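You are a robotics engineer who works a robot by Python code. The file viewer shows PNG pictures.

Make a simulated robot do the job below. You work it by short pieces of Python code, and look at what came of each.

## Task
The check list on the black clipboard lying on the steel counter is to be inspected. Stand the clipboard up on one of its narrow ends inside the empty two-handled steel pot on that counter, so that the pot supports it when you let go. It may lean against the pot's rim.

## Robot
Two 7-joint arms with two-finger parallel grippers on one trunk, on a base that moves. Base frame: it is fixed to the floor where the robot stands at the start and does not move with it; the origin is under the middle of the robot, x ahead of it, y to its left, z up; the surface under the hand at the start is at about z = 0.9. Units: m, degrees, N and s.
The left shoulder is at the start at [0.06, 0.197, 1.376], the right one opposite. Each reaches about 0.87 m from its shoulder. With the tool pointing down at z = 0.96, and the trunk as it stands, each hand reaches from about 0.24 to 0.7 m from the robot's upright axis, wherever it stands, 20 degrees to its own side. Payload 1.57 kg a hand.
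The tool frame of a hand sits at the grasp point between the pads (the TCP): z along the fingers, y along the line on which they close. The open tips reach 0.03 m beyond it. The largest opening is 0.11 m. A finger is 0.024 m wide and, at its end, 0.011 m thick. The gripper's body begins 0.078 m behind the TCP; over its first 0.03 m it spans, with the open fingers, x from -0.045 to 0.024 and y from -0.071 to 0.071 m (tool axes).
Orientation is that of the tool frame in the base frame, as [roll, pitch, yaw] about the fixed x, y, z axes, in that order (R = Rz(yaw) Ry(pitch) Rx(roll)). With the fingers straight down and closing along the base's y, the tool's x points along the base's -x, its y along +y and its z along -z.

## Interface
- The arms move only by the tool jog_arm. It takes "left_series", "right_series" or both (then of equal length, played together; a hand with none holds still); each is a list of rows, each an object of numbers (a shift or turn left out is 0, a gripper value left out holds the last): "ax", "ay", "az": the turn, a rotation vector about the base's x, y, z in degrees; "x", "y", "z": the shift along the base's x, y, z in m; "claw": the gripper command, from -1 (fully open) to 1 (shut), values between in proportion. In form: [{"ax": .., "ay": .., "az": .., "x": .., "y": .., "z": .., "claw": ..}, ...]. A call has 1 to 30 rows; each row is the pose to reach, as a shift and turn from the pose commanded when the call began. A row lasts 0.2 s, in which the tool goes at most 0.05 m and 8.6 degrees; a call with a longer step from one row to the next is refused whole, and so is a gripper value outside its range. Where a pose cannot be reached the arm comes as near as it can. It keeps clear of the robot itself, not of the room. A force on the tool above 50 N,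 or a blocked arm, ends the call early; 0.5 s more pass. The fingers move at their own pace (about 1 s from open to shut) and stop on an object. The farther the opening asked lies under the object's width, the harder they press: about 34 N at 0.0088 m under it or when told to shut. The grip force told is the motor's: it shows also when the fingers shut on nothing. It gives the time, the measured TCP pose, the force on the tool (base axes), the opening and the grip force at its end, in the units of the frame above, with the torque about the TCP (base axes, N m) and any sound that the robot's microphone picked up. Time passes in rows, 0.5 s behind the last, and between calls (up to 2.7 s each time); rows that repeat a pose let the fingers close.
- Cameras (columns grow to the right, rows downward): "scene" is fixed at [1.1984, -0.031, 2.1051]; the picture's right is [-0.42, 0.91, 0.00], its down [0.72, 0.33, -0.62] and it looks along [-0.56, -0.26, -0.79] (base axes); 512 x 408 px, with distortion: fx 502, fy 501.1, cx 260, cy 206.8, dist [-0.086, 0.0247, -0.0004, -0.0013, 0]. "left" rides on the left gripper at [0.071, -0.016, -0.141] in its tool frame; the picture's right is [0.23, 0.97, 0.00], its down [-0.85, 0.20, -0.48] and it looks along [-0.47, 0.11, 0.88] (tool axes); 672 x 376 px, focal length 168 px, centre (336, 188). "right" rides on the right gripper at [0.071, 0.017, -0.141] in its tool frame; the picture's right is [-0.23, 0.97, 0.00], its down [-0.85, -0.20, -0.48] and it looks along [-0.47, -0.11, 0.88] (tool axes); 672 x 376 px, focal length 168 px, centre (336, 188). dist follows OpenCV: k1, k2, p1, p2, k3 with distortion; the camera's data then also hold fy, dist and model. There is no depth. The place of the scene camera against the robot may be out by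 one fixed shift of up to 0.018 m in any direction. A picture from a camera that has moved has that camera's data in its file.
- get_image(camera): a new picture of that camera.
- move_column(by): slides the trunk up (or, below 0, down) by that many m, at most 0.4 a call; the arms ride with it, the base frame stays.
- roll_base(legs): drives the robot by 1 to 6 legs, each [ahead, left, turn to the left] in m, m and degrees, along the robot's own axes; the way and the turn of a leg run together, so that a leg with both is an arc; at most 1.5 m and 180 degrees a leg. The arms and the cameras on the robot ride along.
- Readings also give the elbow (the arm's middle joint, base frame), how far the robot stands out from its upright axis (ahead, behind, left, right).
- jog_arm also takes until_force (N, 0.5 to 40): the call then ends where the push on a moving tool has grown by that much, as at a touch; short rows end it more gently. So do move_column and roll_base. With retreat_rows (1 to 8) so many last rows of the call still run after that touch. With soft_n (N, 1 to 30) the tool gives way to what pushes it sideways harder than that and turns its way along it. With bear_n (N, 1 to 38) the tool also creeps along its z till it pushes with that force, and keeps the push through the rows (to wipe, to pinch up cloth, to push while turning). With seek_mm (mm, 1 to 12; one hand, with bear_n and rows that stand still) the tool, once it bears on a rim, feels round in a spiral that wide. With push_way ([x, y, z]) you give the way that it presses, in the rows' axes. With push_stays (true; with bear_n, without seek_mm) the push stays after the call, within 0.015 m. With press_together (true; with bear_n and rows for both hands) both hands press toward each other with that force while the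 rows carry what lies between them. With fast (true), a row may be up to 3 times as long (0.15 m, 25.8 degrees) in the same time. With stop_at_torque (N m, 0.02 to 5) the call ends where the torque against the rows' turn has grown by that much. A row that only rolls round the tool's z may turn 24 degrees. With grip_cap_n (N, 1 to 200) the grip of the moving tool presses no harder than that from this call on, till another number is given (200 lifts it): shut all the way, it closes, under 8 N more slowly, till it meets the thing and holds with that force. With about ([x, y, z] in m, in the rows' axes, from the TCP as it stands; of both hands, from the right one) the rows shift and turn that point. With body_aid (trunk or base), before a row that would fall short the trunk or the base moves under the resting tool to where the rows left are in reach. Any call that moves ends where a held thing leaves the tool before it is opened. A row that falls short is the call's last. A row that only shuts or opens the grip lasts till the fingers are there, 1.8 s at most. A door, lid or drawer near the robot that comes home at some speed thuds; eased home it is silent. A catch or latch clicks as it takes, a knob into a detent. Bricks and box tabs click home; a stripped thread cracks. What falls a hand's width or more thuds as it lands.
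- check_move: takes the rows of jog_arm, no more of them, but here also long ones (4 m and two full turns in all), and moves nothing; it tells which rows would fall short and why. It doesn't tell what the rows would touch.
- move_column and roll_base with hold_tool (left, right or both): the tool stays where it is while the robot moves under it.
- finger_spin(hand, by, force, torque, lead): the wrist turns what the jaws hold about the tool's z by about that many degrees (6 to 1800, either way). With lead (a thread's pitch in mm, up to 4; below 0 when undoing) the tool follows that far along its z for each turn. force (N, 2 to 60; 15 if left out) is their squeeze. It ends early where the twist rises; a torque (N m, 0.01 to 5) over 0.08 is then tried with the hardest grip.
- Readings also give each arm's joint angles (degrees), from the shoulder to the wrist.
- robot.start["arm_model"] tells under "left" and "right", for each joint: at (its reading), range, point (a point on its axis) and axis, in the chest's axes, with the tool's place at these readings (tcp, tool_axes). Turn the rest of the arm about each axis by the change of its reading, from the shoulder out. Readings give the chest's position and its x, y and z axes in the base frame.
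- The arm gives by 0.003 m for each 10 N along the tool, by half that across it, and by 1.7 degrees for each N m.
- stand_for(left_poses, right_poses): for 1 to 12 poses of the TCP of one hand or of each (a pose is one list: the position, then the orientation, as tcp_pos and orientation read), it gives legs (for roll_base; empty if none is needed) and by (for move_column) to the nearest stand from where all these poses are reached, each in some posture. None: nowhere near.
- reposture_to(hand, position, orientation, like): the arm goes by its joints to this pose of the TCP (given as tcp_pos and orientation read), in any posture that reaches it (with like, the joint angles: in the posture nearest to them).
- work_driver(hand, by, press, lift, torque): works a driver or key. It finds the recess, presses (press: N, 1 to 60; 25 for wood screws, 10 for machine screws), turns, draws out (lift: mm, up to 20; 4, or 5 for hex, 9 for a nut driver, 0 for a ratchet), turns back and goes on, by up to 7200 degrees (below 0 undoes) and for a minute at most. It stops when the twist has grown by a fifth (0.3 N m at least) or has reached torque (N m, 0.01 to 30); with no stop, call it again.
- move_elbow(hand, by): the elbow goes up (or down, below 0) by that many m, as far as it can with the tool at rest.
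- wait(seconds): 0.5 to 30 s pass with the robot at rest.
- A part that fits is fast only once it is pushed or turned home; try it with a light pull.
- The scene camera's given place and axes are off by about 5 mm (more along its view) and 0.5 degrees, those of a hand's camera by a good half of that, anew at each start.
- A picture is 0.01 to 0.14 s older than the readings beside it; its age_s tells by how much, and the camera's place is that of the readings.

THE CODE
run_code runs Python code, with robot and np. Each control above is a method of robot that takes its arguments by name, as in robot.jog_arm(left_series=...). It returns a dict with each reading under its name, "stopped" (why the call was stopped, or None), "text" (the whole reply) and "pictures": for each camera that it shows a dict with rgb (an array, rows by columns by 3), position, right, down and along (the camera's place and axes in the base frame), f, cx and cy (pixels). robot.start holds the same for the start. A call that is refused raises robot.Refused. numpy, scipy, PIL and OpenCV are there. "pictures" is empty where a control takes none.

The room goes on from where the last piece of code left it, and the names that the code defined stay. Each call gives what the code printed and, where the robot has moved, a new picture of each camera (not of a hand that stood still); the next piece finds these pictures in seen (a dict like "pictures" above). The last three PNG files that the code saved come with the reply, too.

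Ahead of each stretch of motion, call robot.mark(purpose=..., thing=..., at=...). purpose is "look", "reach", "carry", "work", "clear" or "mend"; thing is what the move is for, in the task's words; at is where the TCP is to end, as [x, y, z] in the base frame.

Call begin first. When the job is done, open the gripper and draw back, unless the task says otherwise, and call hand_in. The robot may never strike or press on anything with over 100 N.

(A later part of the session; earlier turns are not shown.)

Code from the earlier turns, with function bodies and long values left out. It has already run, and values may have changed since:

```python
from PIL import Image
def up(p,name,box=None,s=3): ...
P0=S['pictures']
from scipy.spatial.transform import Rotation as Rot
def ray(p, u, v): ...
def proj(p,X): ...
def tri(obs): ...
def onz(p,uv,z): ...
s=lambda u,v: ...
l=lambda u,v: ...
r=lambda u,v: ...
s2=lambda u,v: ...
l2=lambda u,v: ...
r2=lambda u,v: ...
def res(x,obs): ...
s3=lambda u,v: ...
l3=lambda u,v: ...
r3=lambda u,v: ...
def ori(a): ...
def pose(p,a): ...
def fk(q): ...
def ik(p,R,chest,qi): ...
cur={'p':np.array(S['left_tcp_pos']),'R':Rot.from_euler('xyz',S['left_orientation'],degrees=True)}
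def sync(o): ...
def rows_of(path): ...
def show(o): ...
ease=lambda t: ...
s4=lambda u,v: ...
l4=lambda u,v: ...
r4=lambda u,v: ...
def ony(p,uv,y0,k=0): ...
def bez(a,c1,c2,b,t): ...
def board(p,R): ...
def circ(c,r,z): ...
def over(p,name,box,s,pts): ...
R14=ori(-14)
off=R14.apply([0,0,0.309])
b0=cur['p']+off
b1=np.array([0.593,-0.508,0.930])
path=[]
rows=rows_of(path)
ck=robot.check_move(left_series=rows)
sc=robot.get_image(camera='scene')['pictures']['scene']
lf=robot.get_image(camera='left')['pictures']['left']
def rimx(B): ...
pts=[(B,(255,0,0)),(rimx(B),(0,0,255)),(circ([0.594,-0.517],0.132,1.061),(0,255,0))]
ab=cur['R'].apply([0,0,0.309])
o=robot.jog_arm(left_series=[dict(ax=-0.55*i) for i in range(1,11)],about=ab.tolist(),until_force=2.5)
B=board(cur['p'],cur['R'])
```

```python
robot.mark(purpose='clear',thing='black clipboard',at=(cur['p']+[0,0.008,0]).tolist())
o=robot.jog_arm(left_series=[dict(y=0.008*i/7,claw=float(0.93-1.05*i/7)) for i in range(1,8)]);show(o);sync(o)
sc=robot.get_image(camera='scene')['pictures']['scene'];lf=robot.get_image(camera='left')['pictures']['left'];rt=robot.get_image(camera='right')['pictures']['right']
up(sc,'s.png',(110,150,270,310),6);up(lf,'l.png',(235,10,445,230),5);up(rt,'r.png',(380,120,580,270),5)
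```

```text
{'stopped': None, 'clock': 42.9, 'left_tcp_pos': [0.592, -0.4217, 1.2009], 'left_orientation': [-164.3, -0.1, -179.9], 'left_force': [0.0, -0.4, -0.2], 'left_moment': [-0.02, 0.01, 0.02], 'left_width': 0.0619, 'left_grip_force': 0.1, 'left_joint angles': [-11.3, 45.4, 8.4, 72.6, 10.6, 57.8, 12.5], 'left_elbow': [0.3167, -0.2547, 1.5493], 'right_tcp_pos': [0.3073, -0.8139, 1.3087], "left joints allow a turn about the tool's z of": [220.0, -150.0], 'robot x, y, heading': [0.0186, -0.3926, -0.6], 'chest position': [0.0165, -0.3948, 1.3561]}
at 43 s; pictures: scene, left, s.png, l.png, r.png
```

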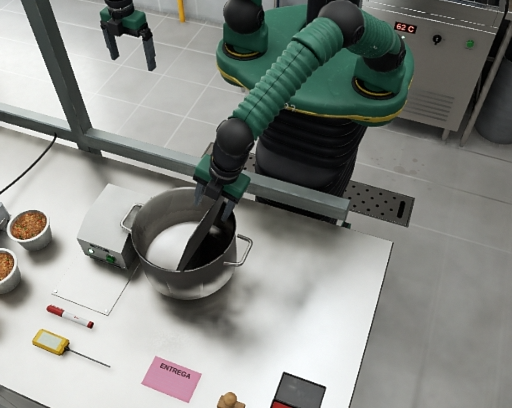

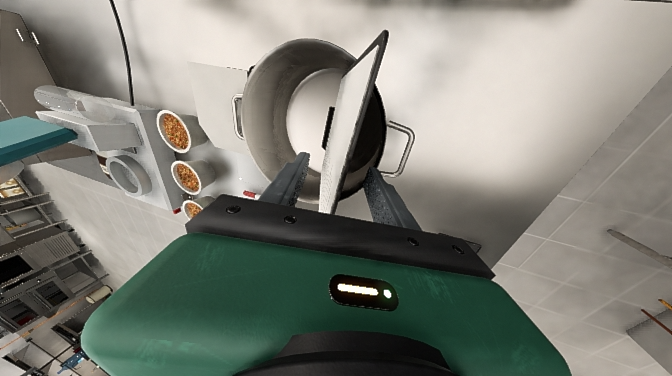

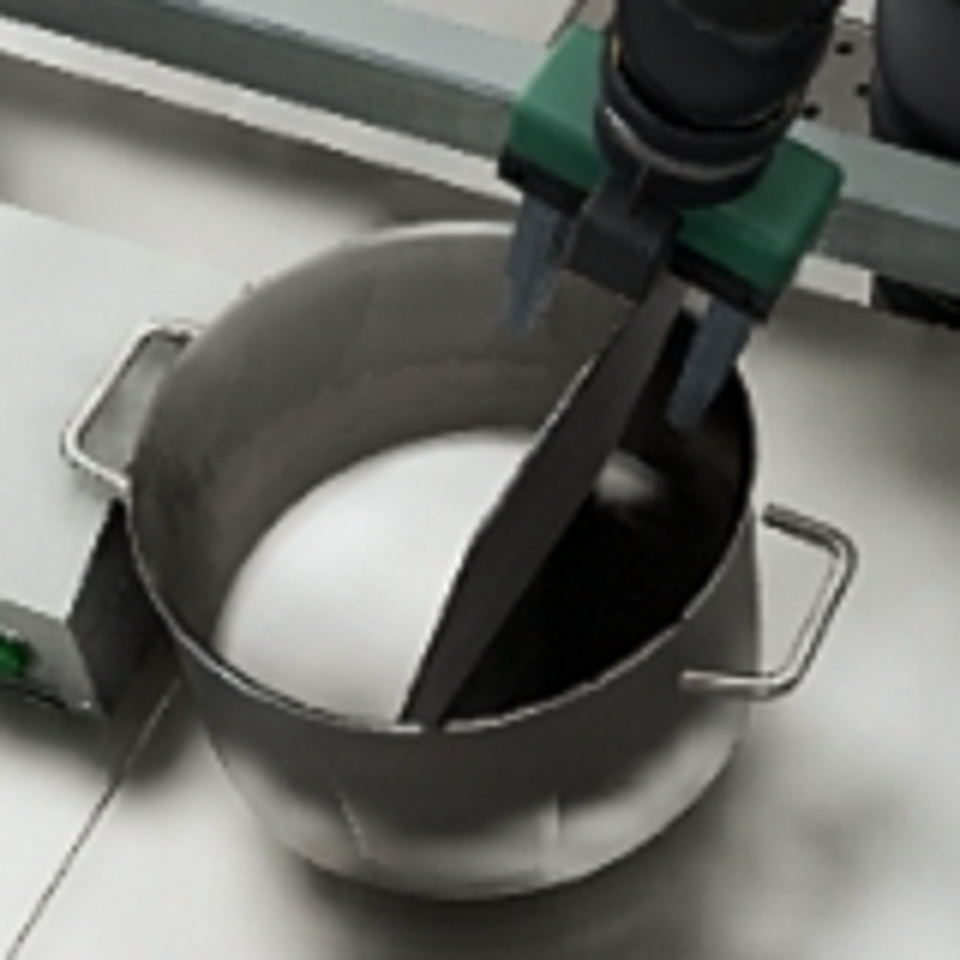

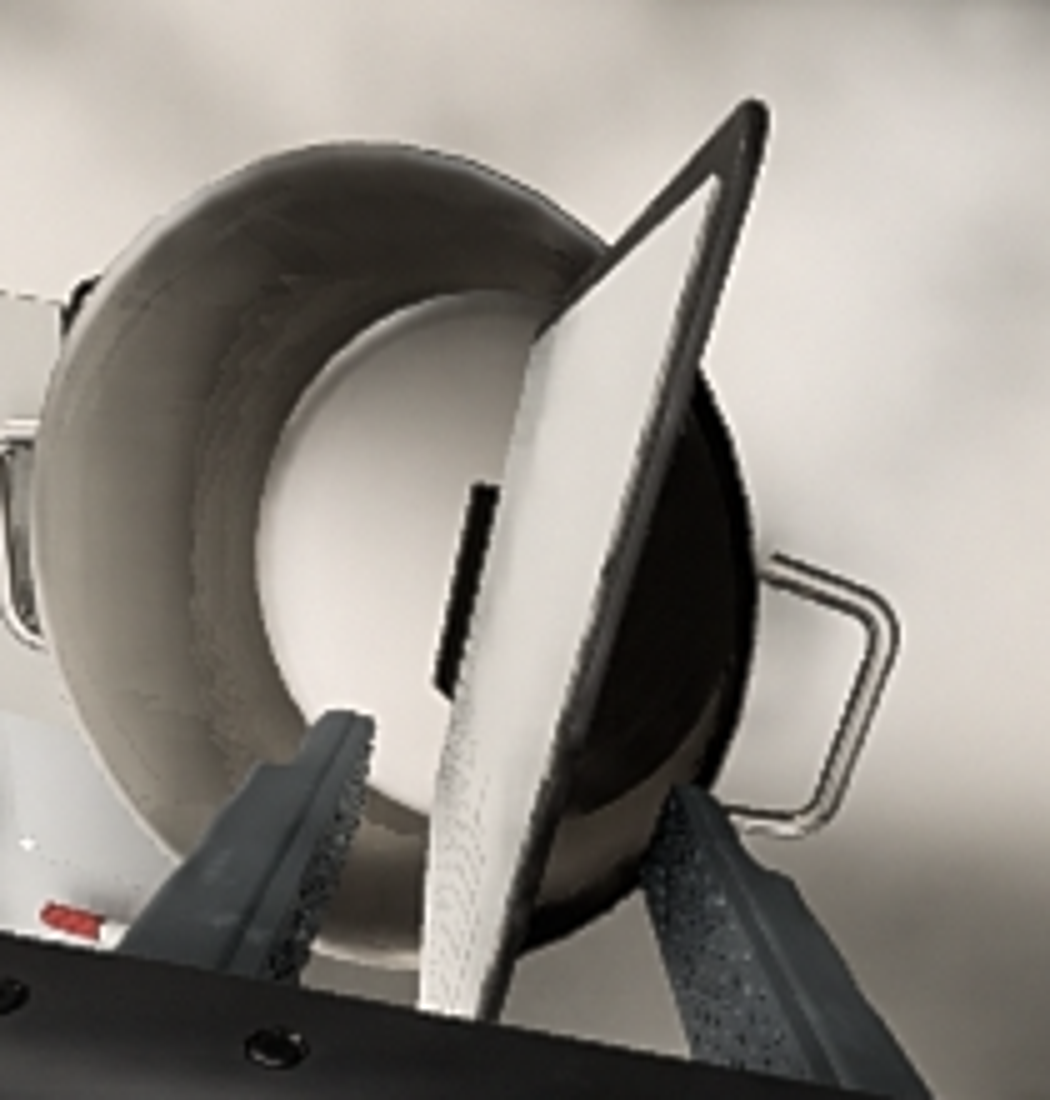

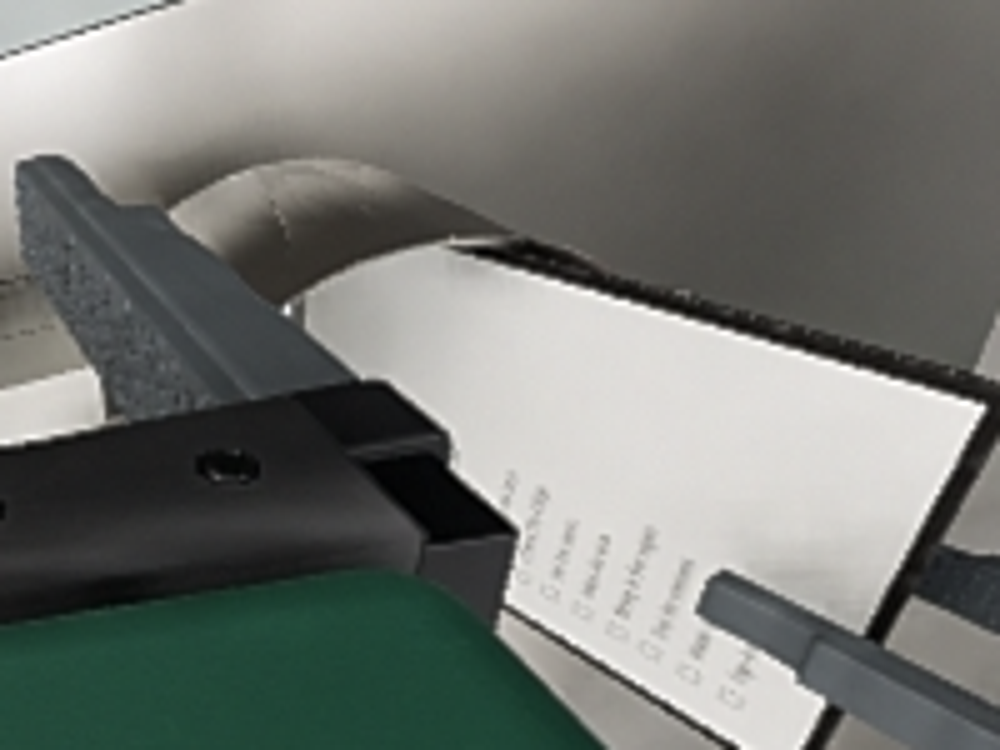

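```python
a=cur['p'].copy();u_=-cur['R'].apply([0,0,1]);E=a+[-0.06,0.10,0.17]
path=[(bez(a,a+0.08*u_,a+0.13*u_,E,t),cur['R'],float(max(-1,-0.12-2*t))) for t in ease(np.linspace(0,1,11)[1:])]
robot.mark(purpose='clear',thing='black clipboard',at=E.tolist())
o=robot.jog_arm(left_series=rows_of(path));show(o)
```

```text
{'stopped': None, 'clock': 45.4, 'left_tcp_pos': [0.5326, -0.3226, 1.3732], 'left_orientation': [-164.4, 0.0, -179.8], 'left_force': [-0.1, -0.1, 0.1], 'left_moment': [-0.01, 0.05, 0.03], 'left_width': 0.1098, 'left_grip_force': 0.0, 'left_joint angles': [-0.8, 21.5, 7.8, 79.7, 12.9, 76.8, 6.3], 'left_elbow': [0.2244, -0.2063, 1.6315], 'right_tcp_pos': [0.3075, -0.8137, 1.3087], "left joints allow a turn about the tool's z of": [190.0, -170.0], 'robot x, y, heading': [0.0186, -0.3926, -0.6], 'chest position': [0.0176, -0.3946, 1.355]}
at 45 s; pictures: scene, left
```

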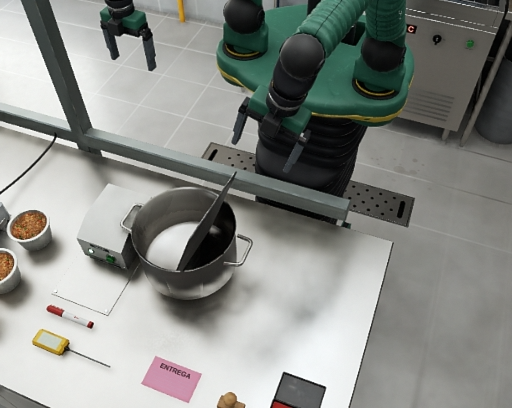

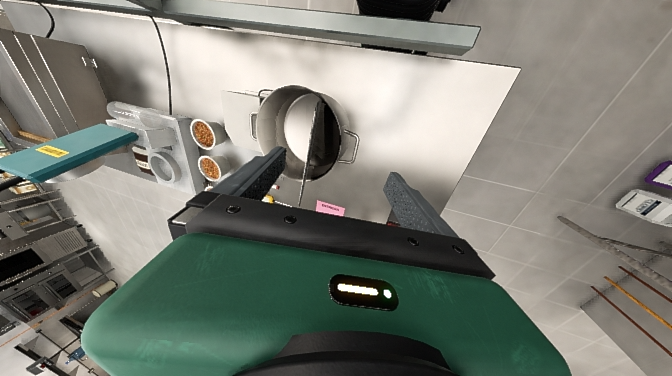

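```python
sc2=robot.get_image(camera='scene')['pictures']['scene'];rt2=robot.get_image(camera='right')['pictures']['right']
Image.fromarray(np.hstack([sc['rgb'][160:310,110:270],sc2['rgb'][160:310,110:270]])).resize((1600,750),Image.BICUBIC).save('s.png')
Image.fromarray(((P0['scene']['rgb'].astype(int)+sc2['rgb'])//2).astype(np.uint8)).resize((1280,1020),Image.BICUBIC).save('l.png')
up(rt2,'r.png',(380,120,620,310),5)
top,e=tri([(sc2,(235.5,172)),(seen['left'],(319,95))]);print(top,e,'lean',np.degrees(np.arcsin((top[1]+0.512)/0.32)))
```

```text
[ 0.4678 -0.4281  1.1845] [0.0036, 0.0036] lean 15.19427371208006
at 45 s; pictures: s.png, l.png, r.png
```

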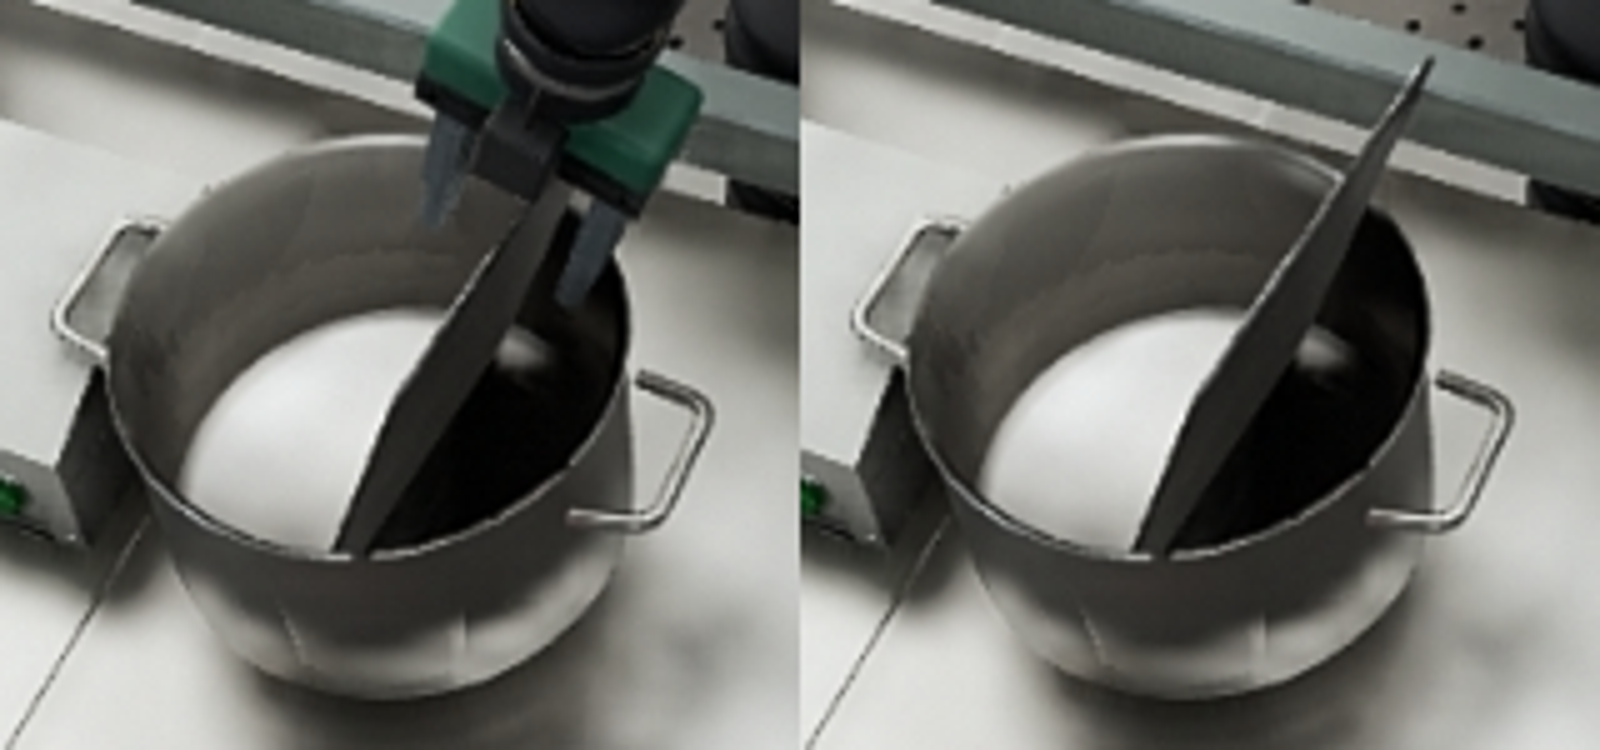

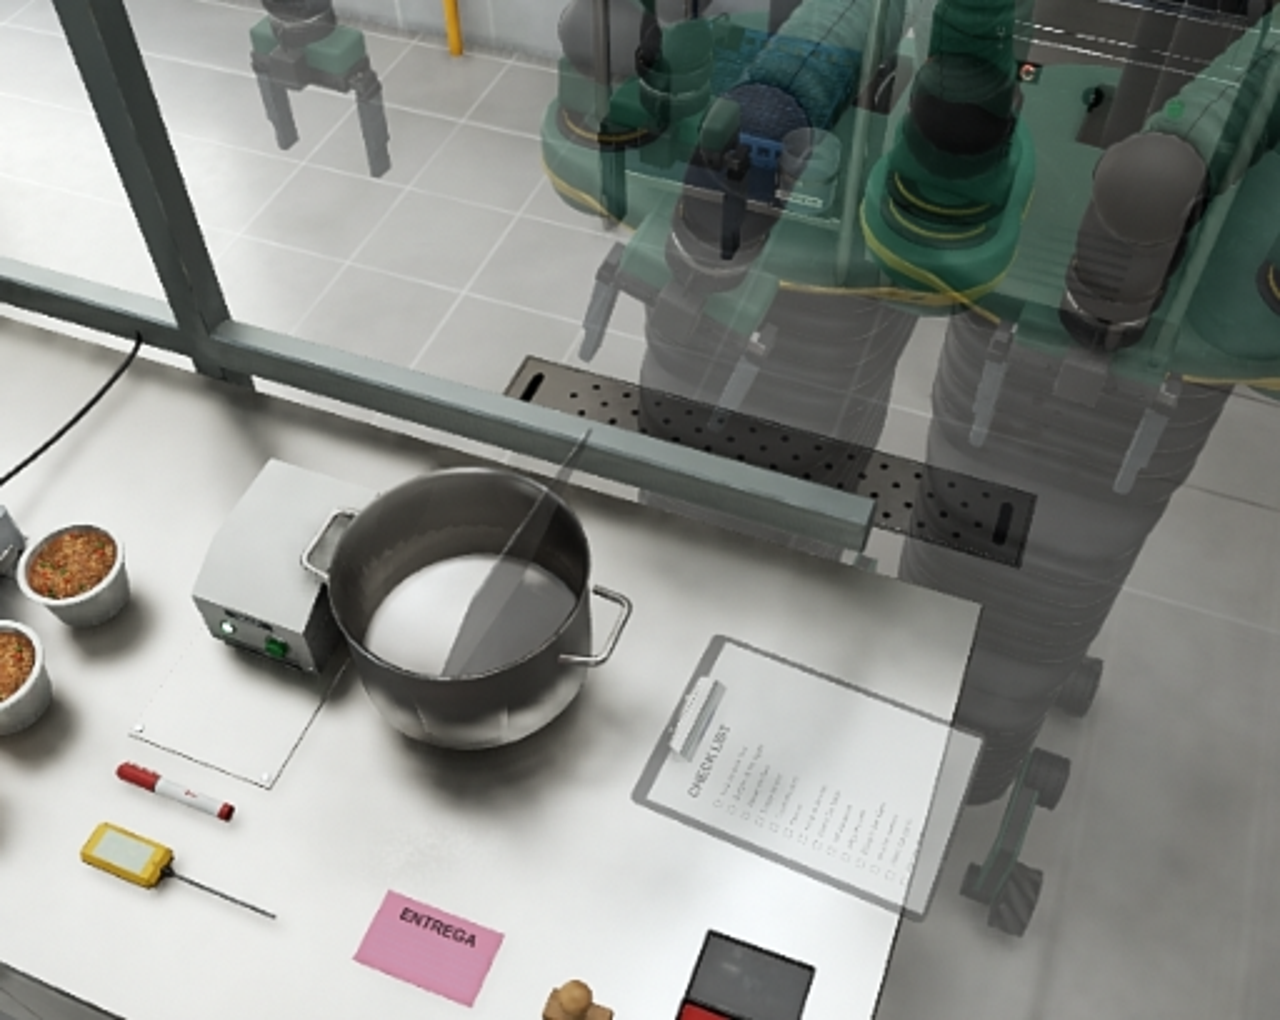

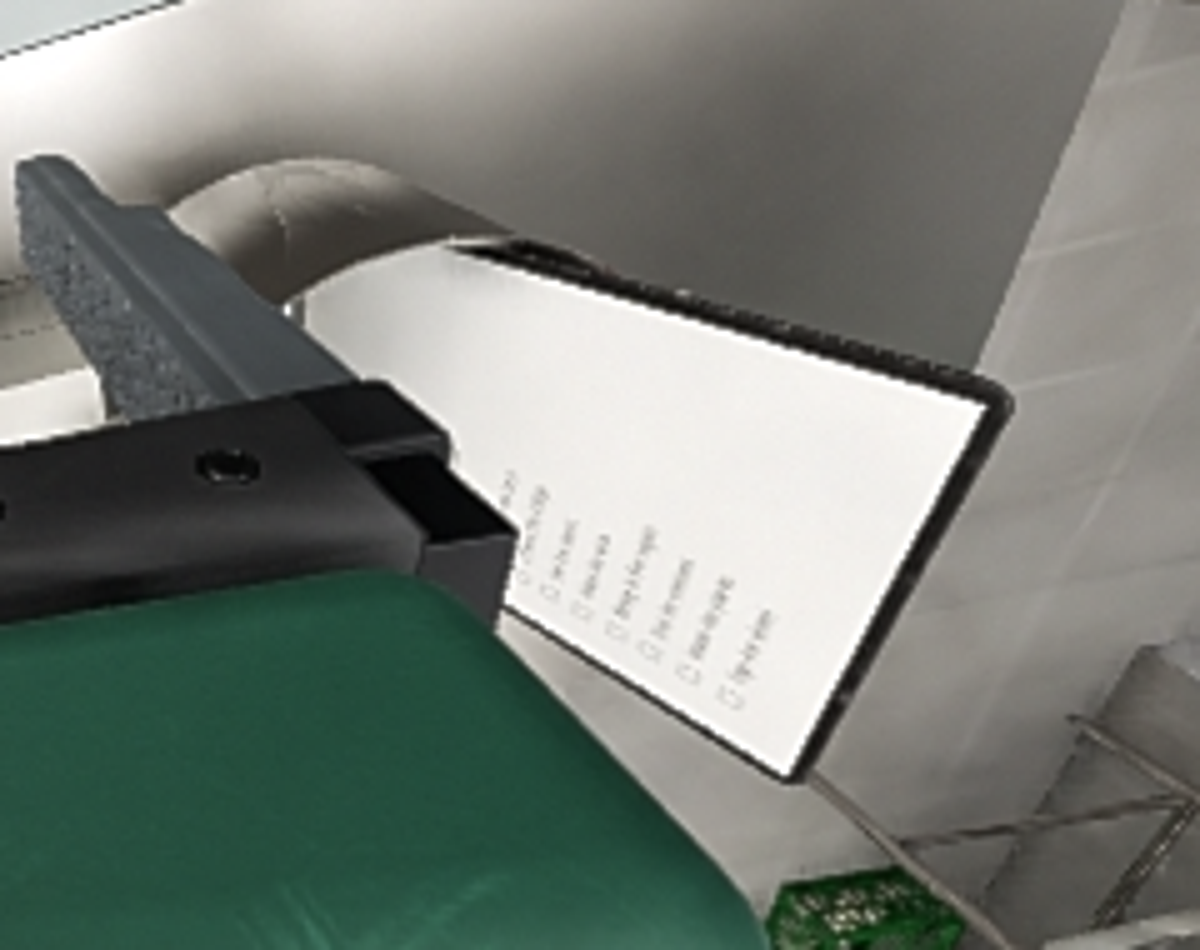

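Request:
hand_in()

```text
Handed in.
```

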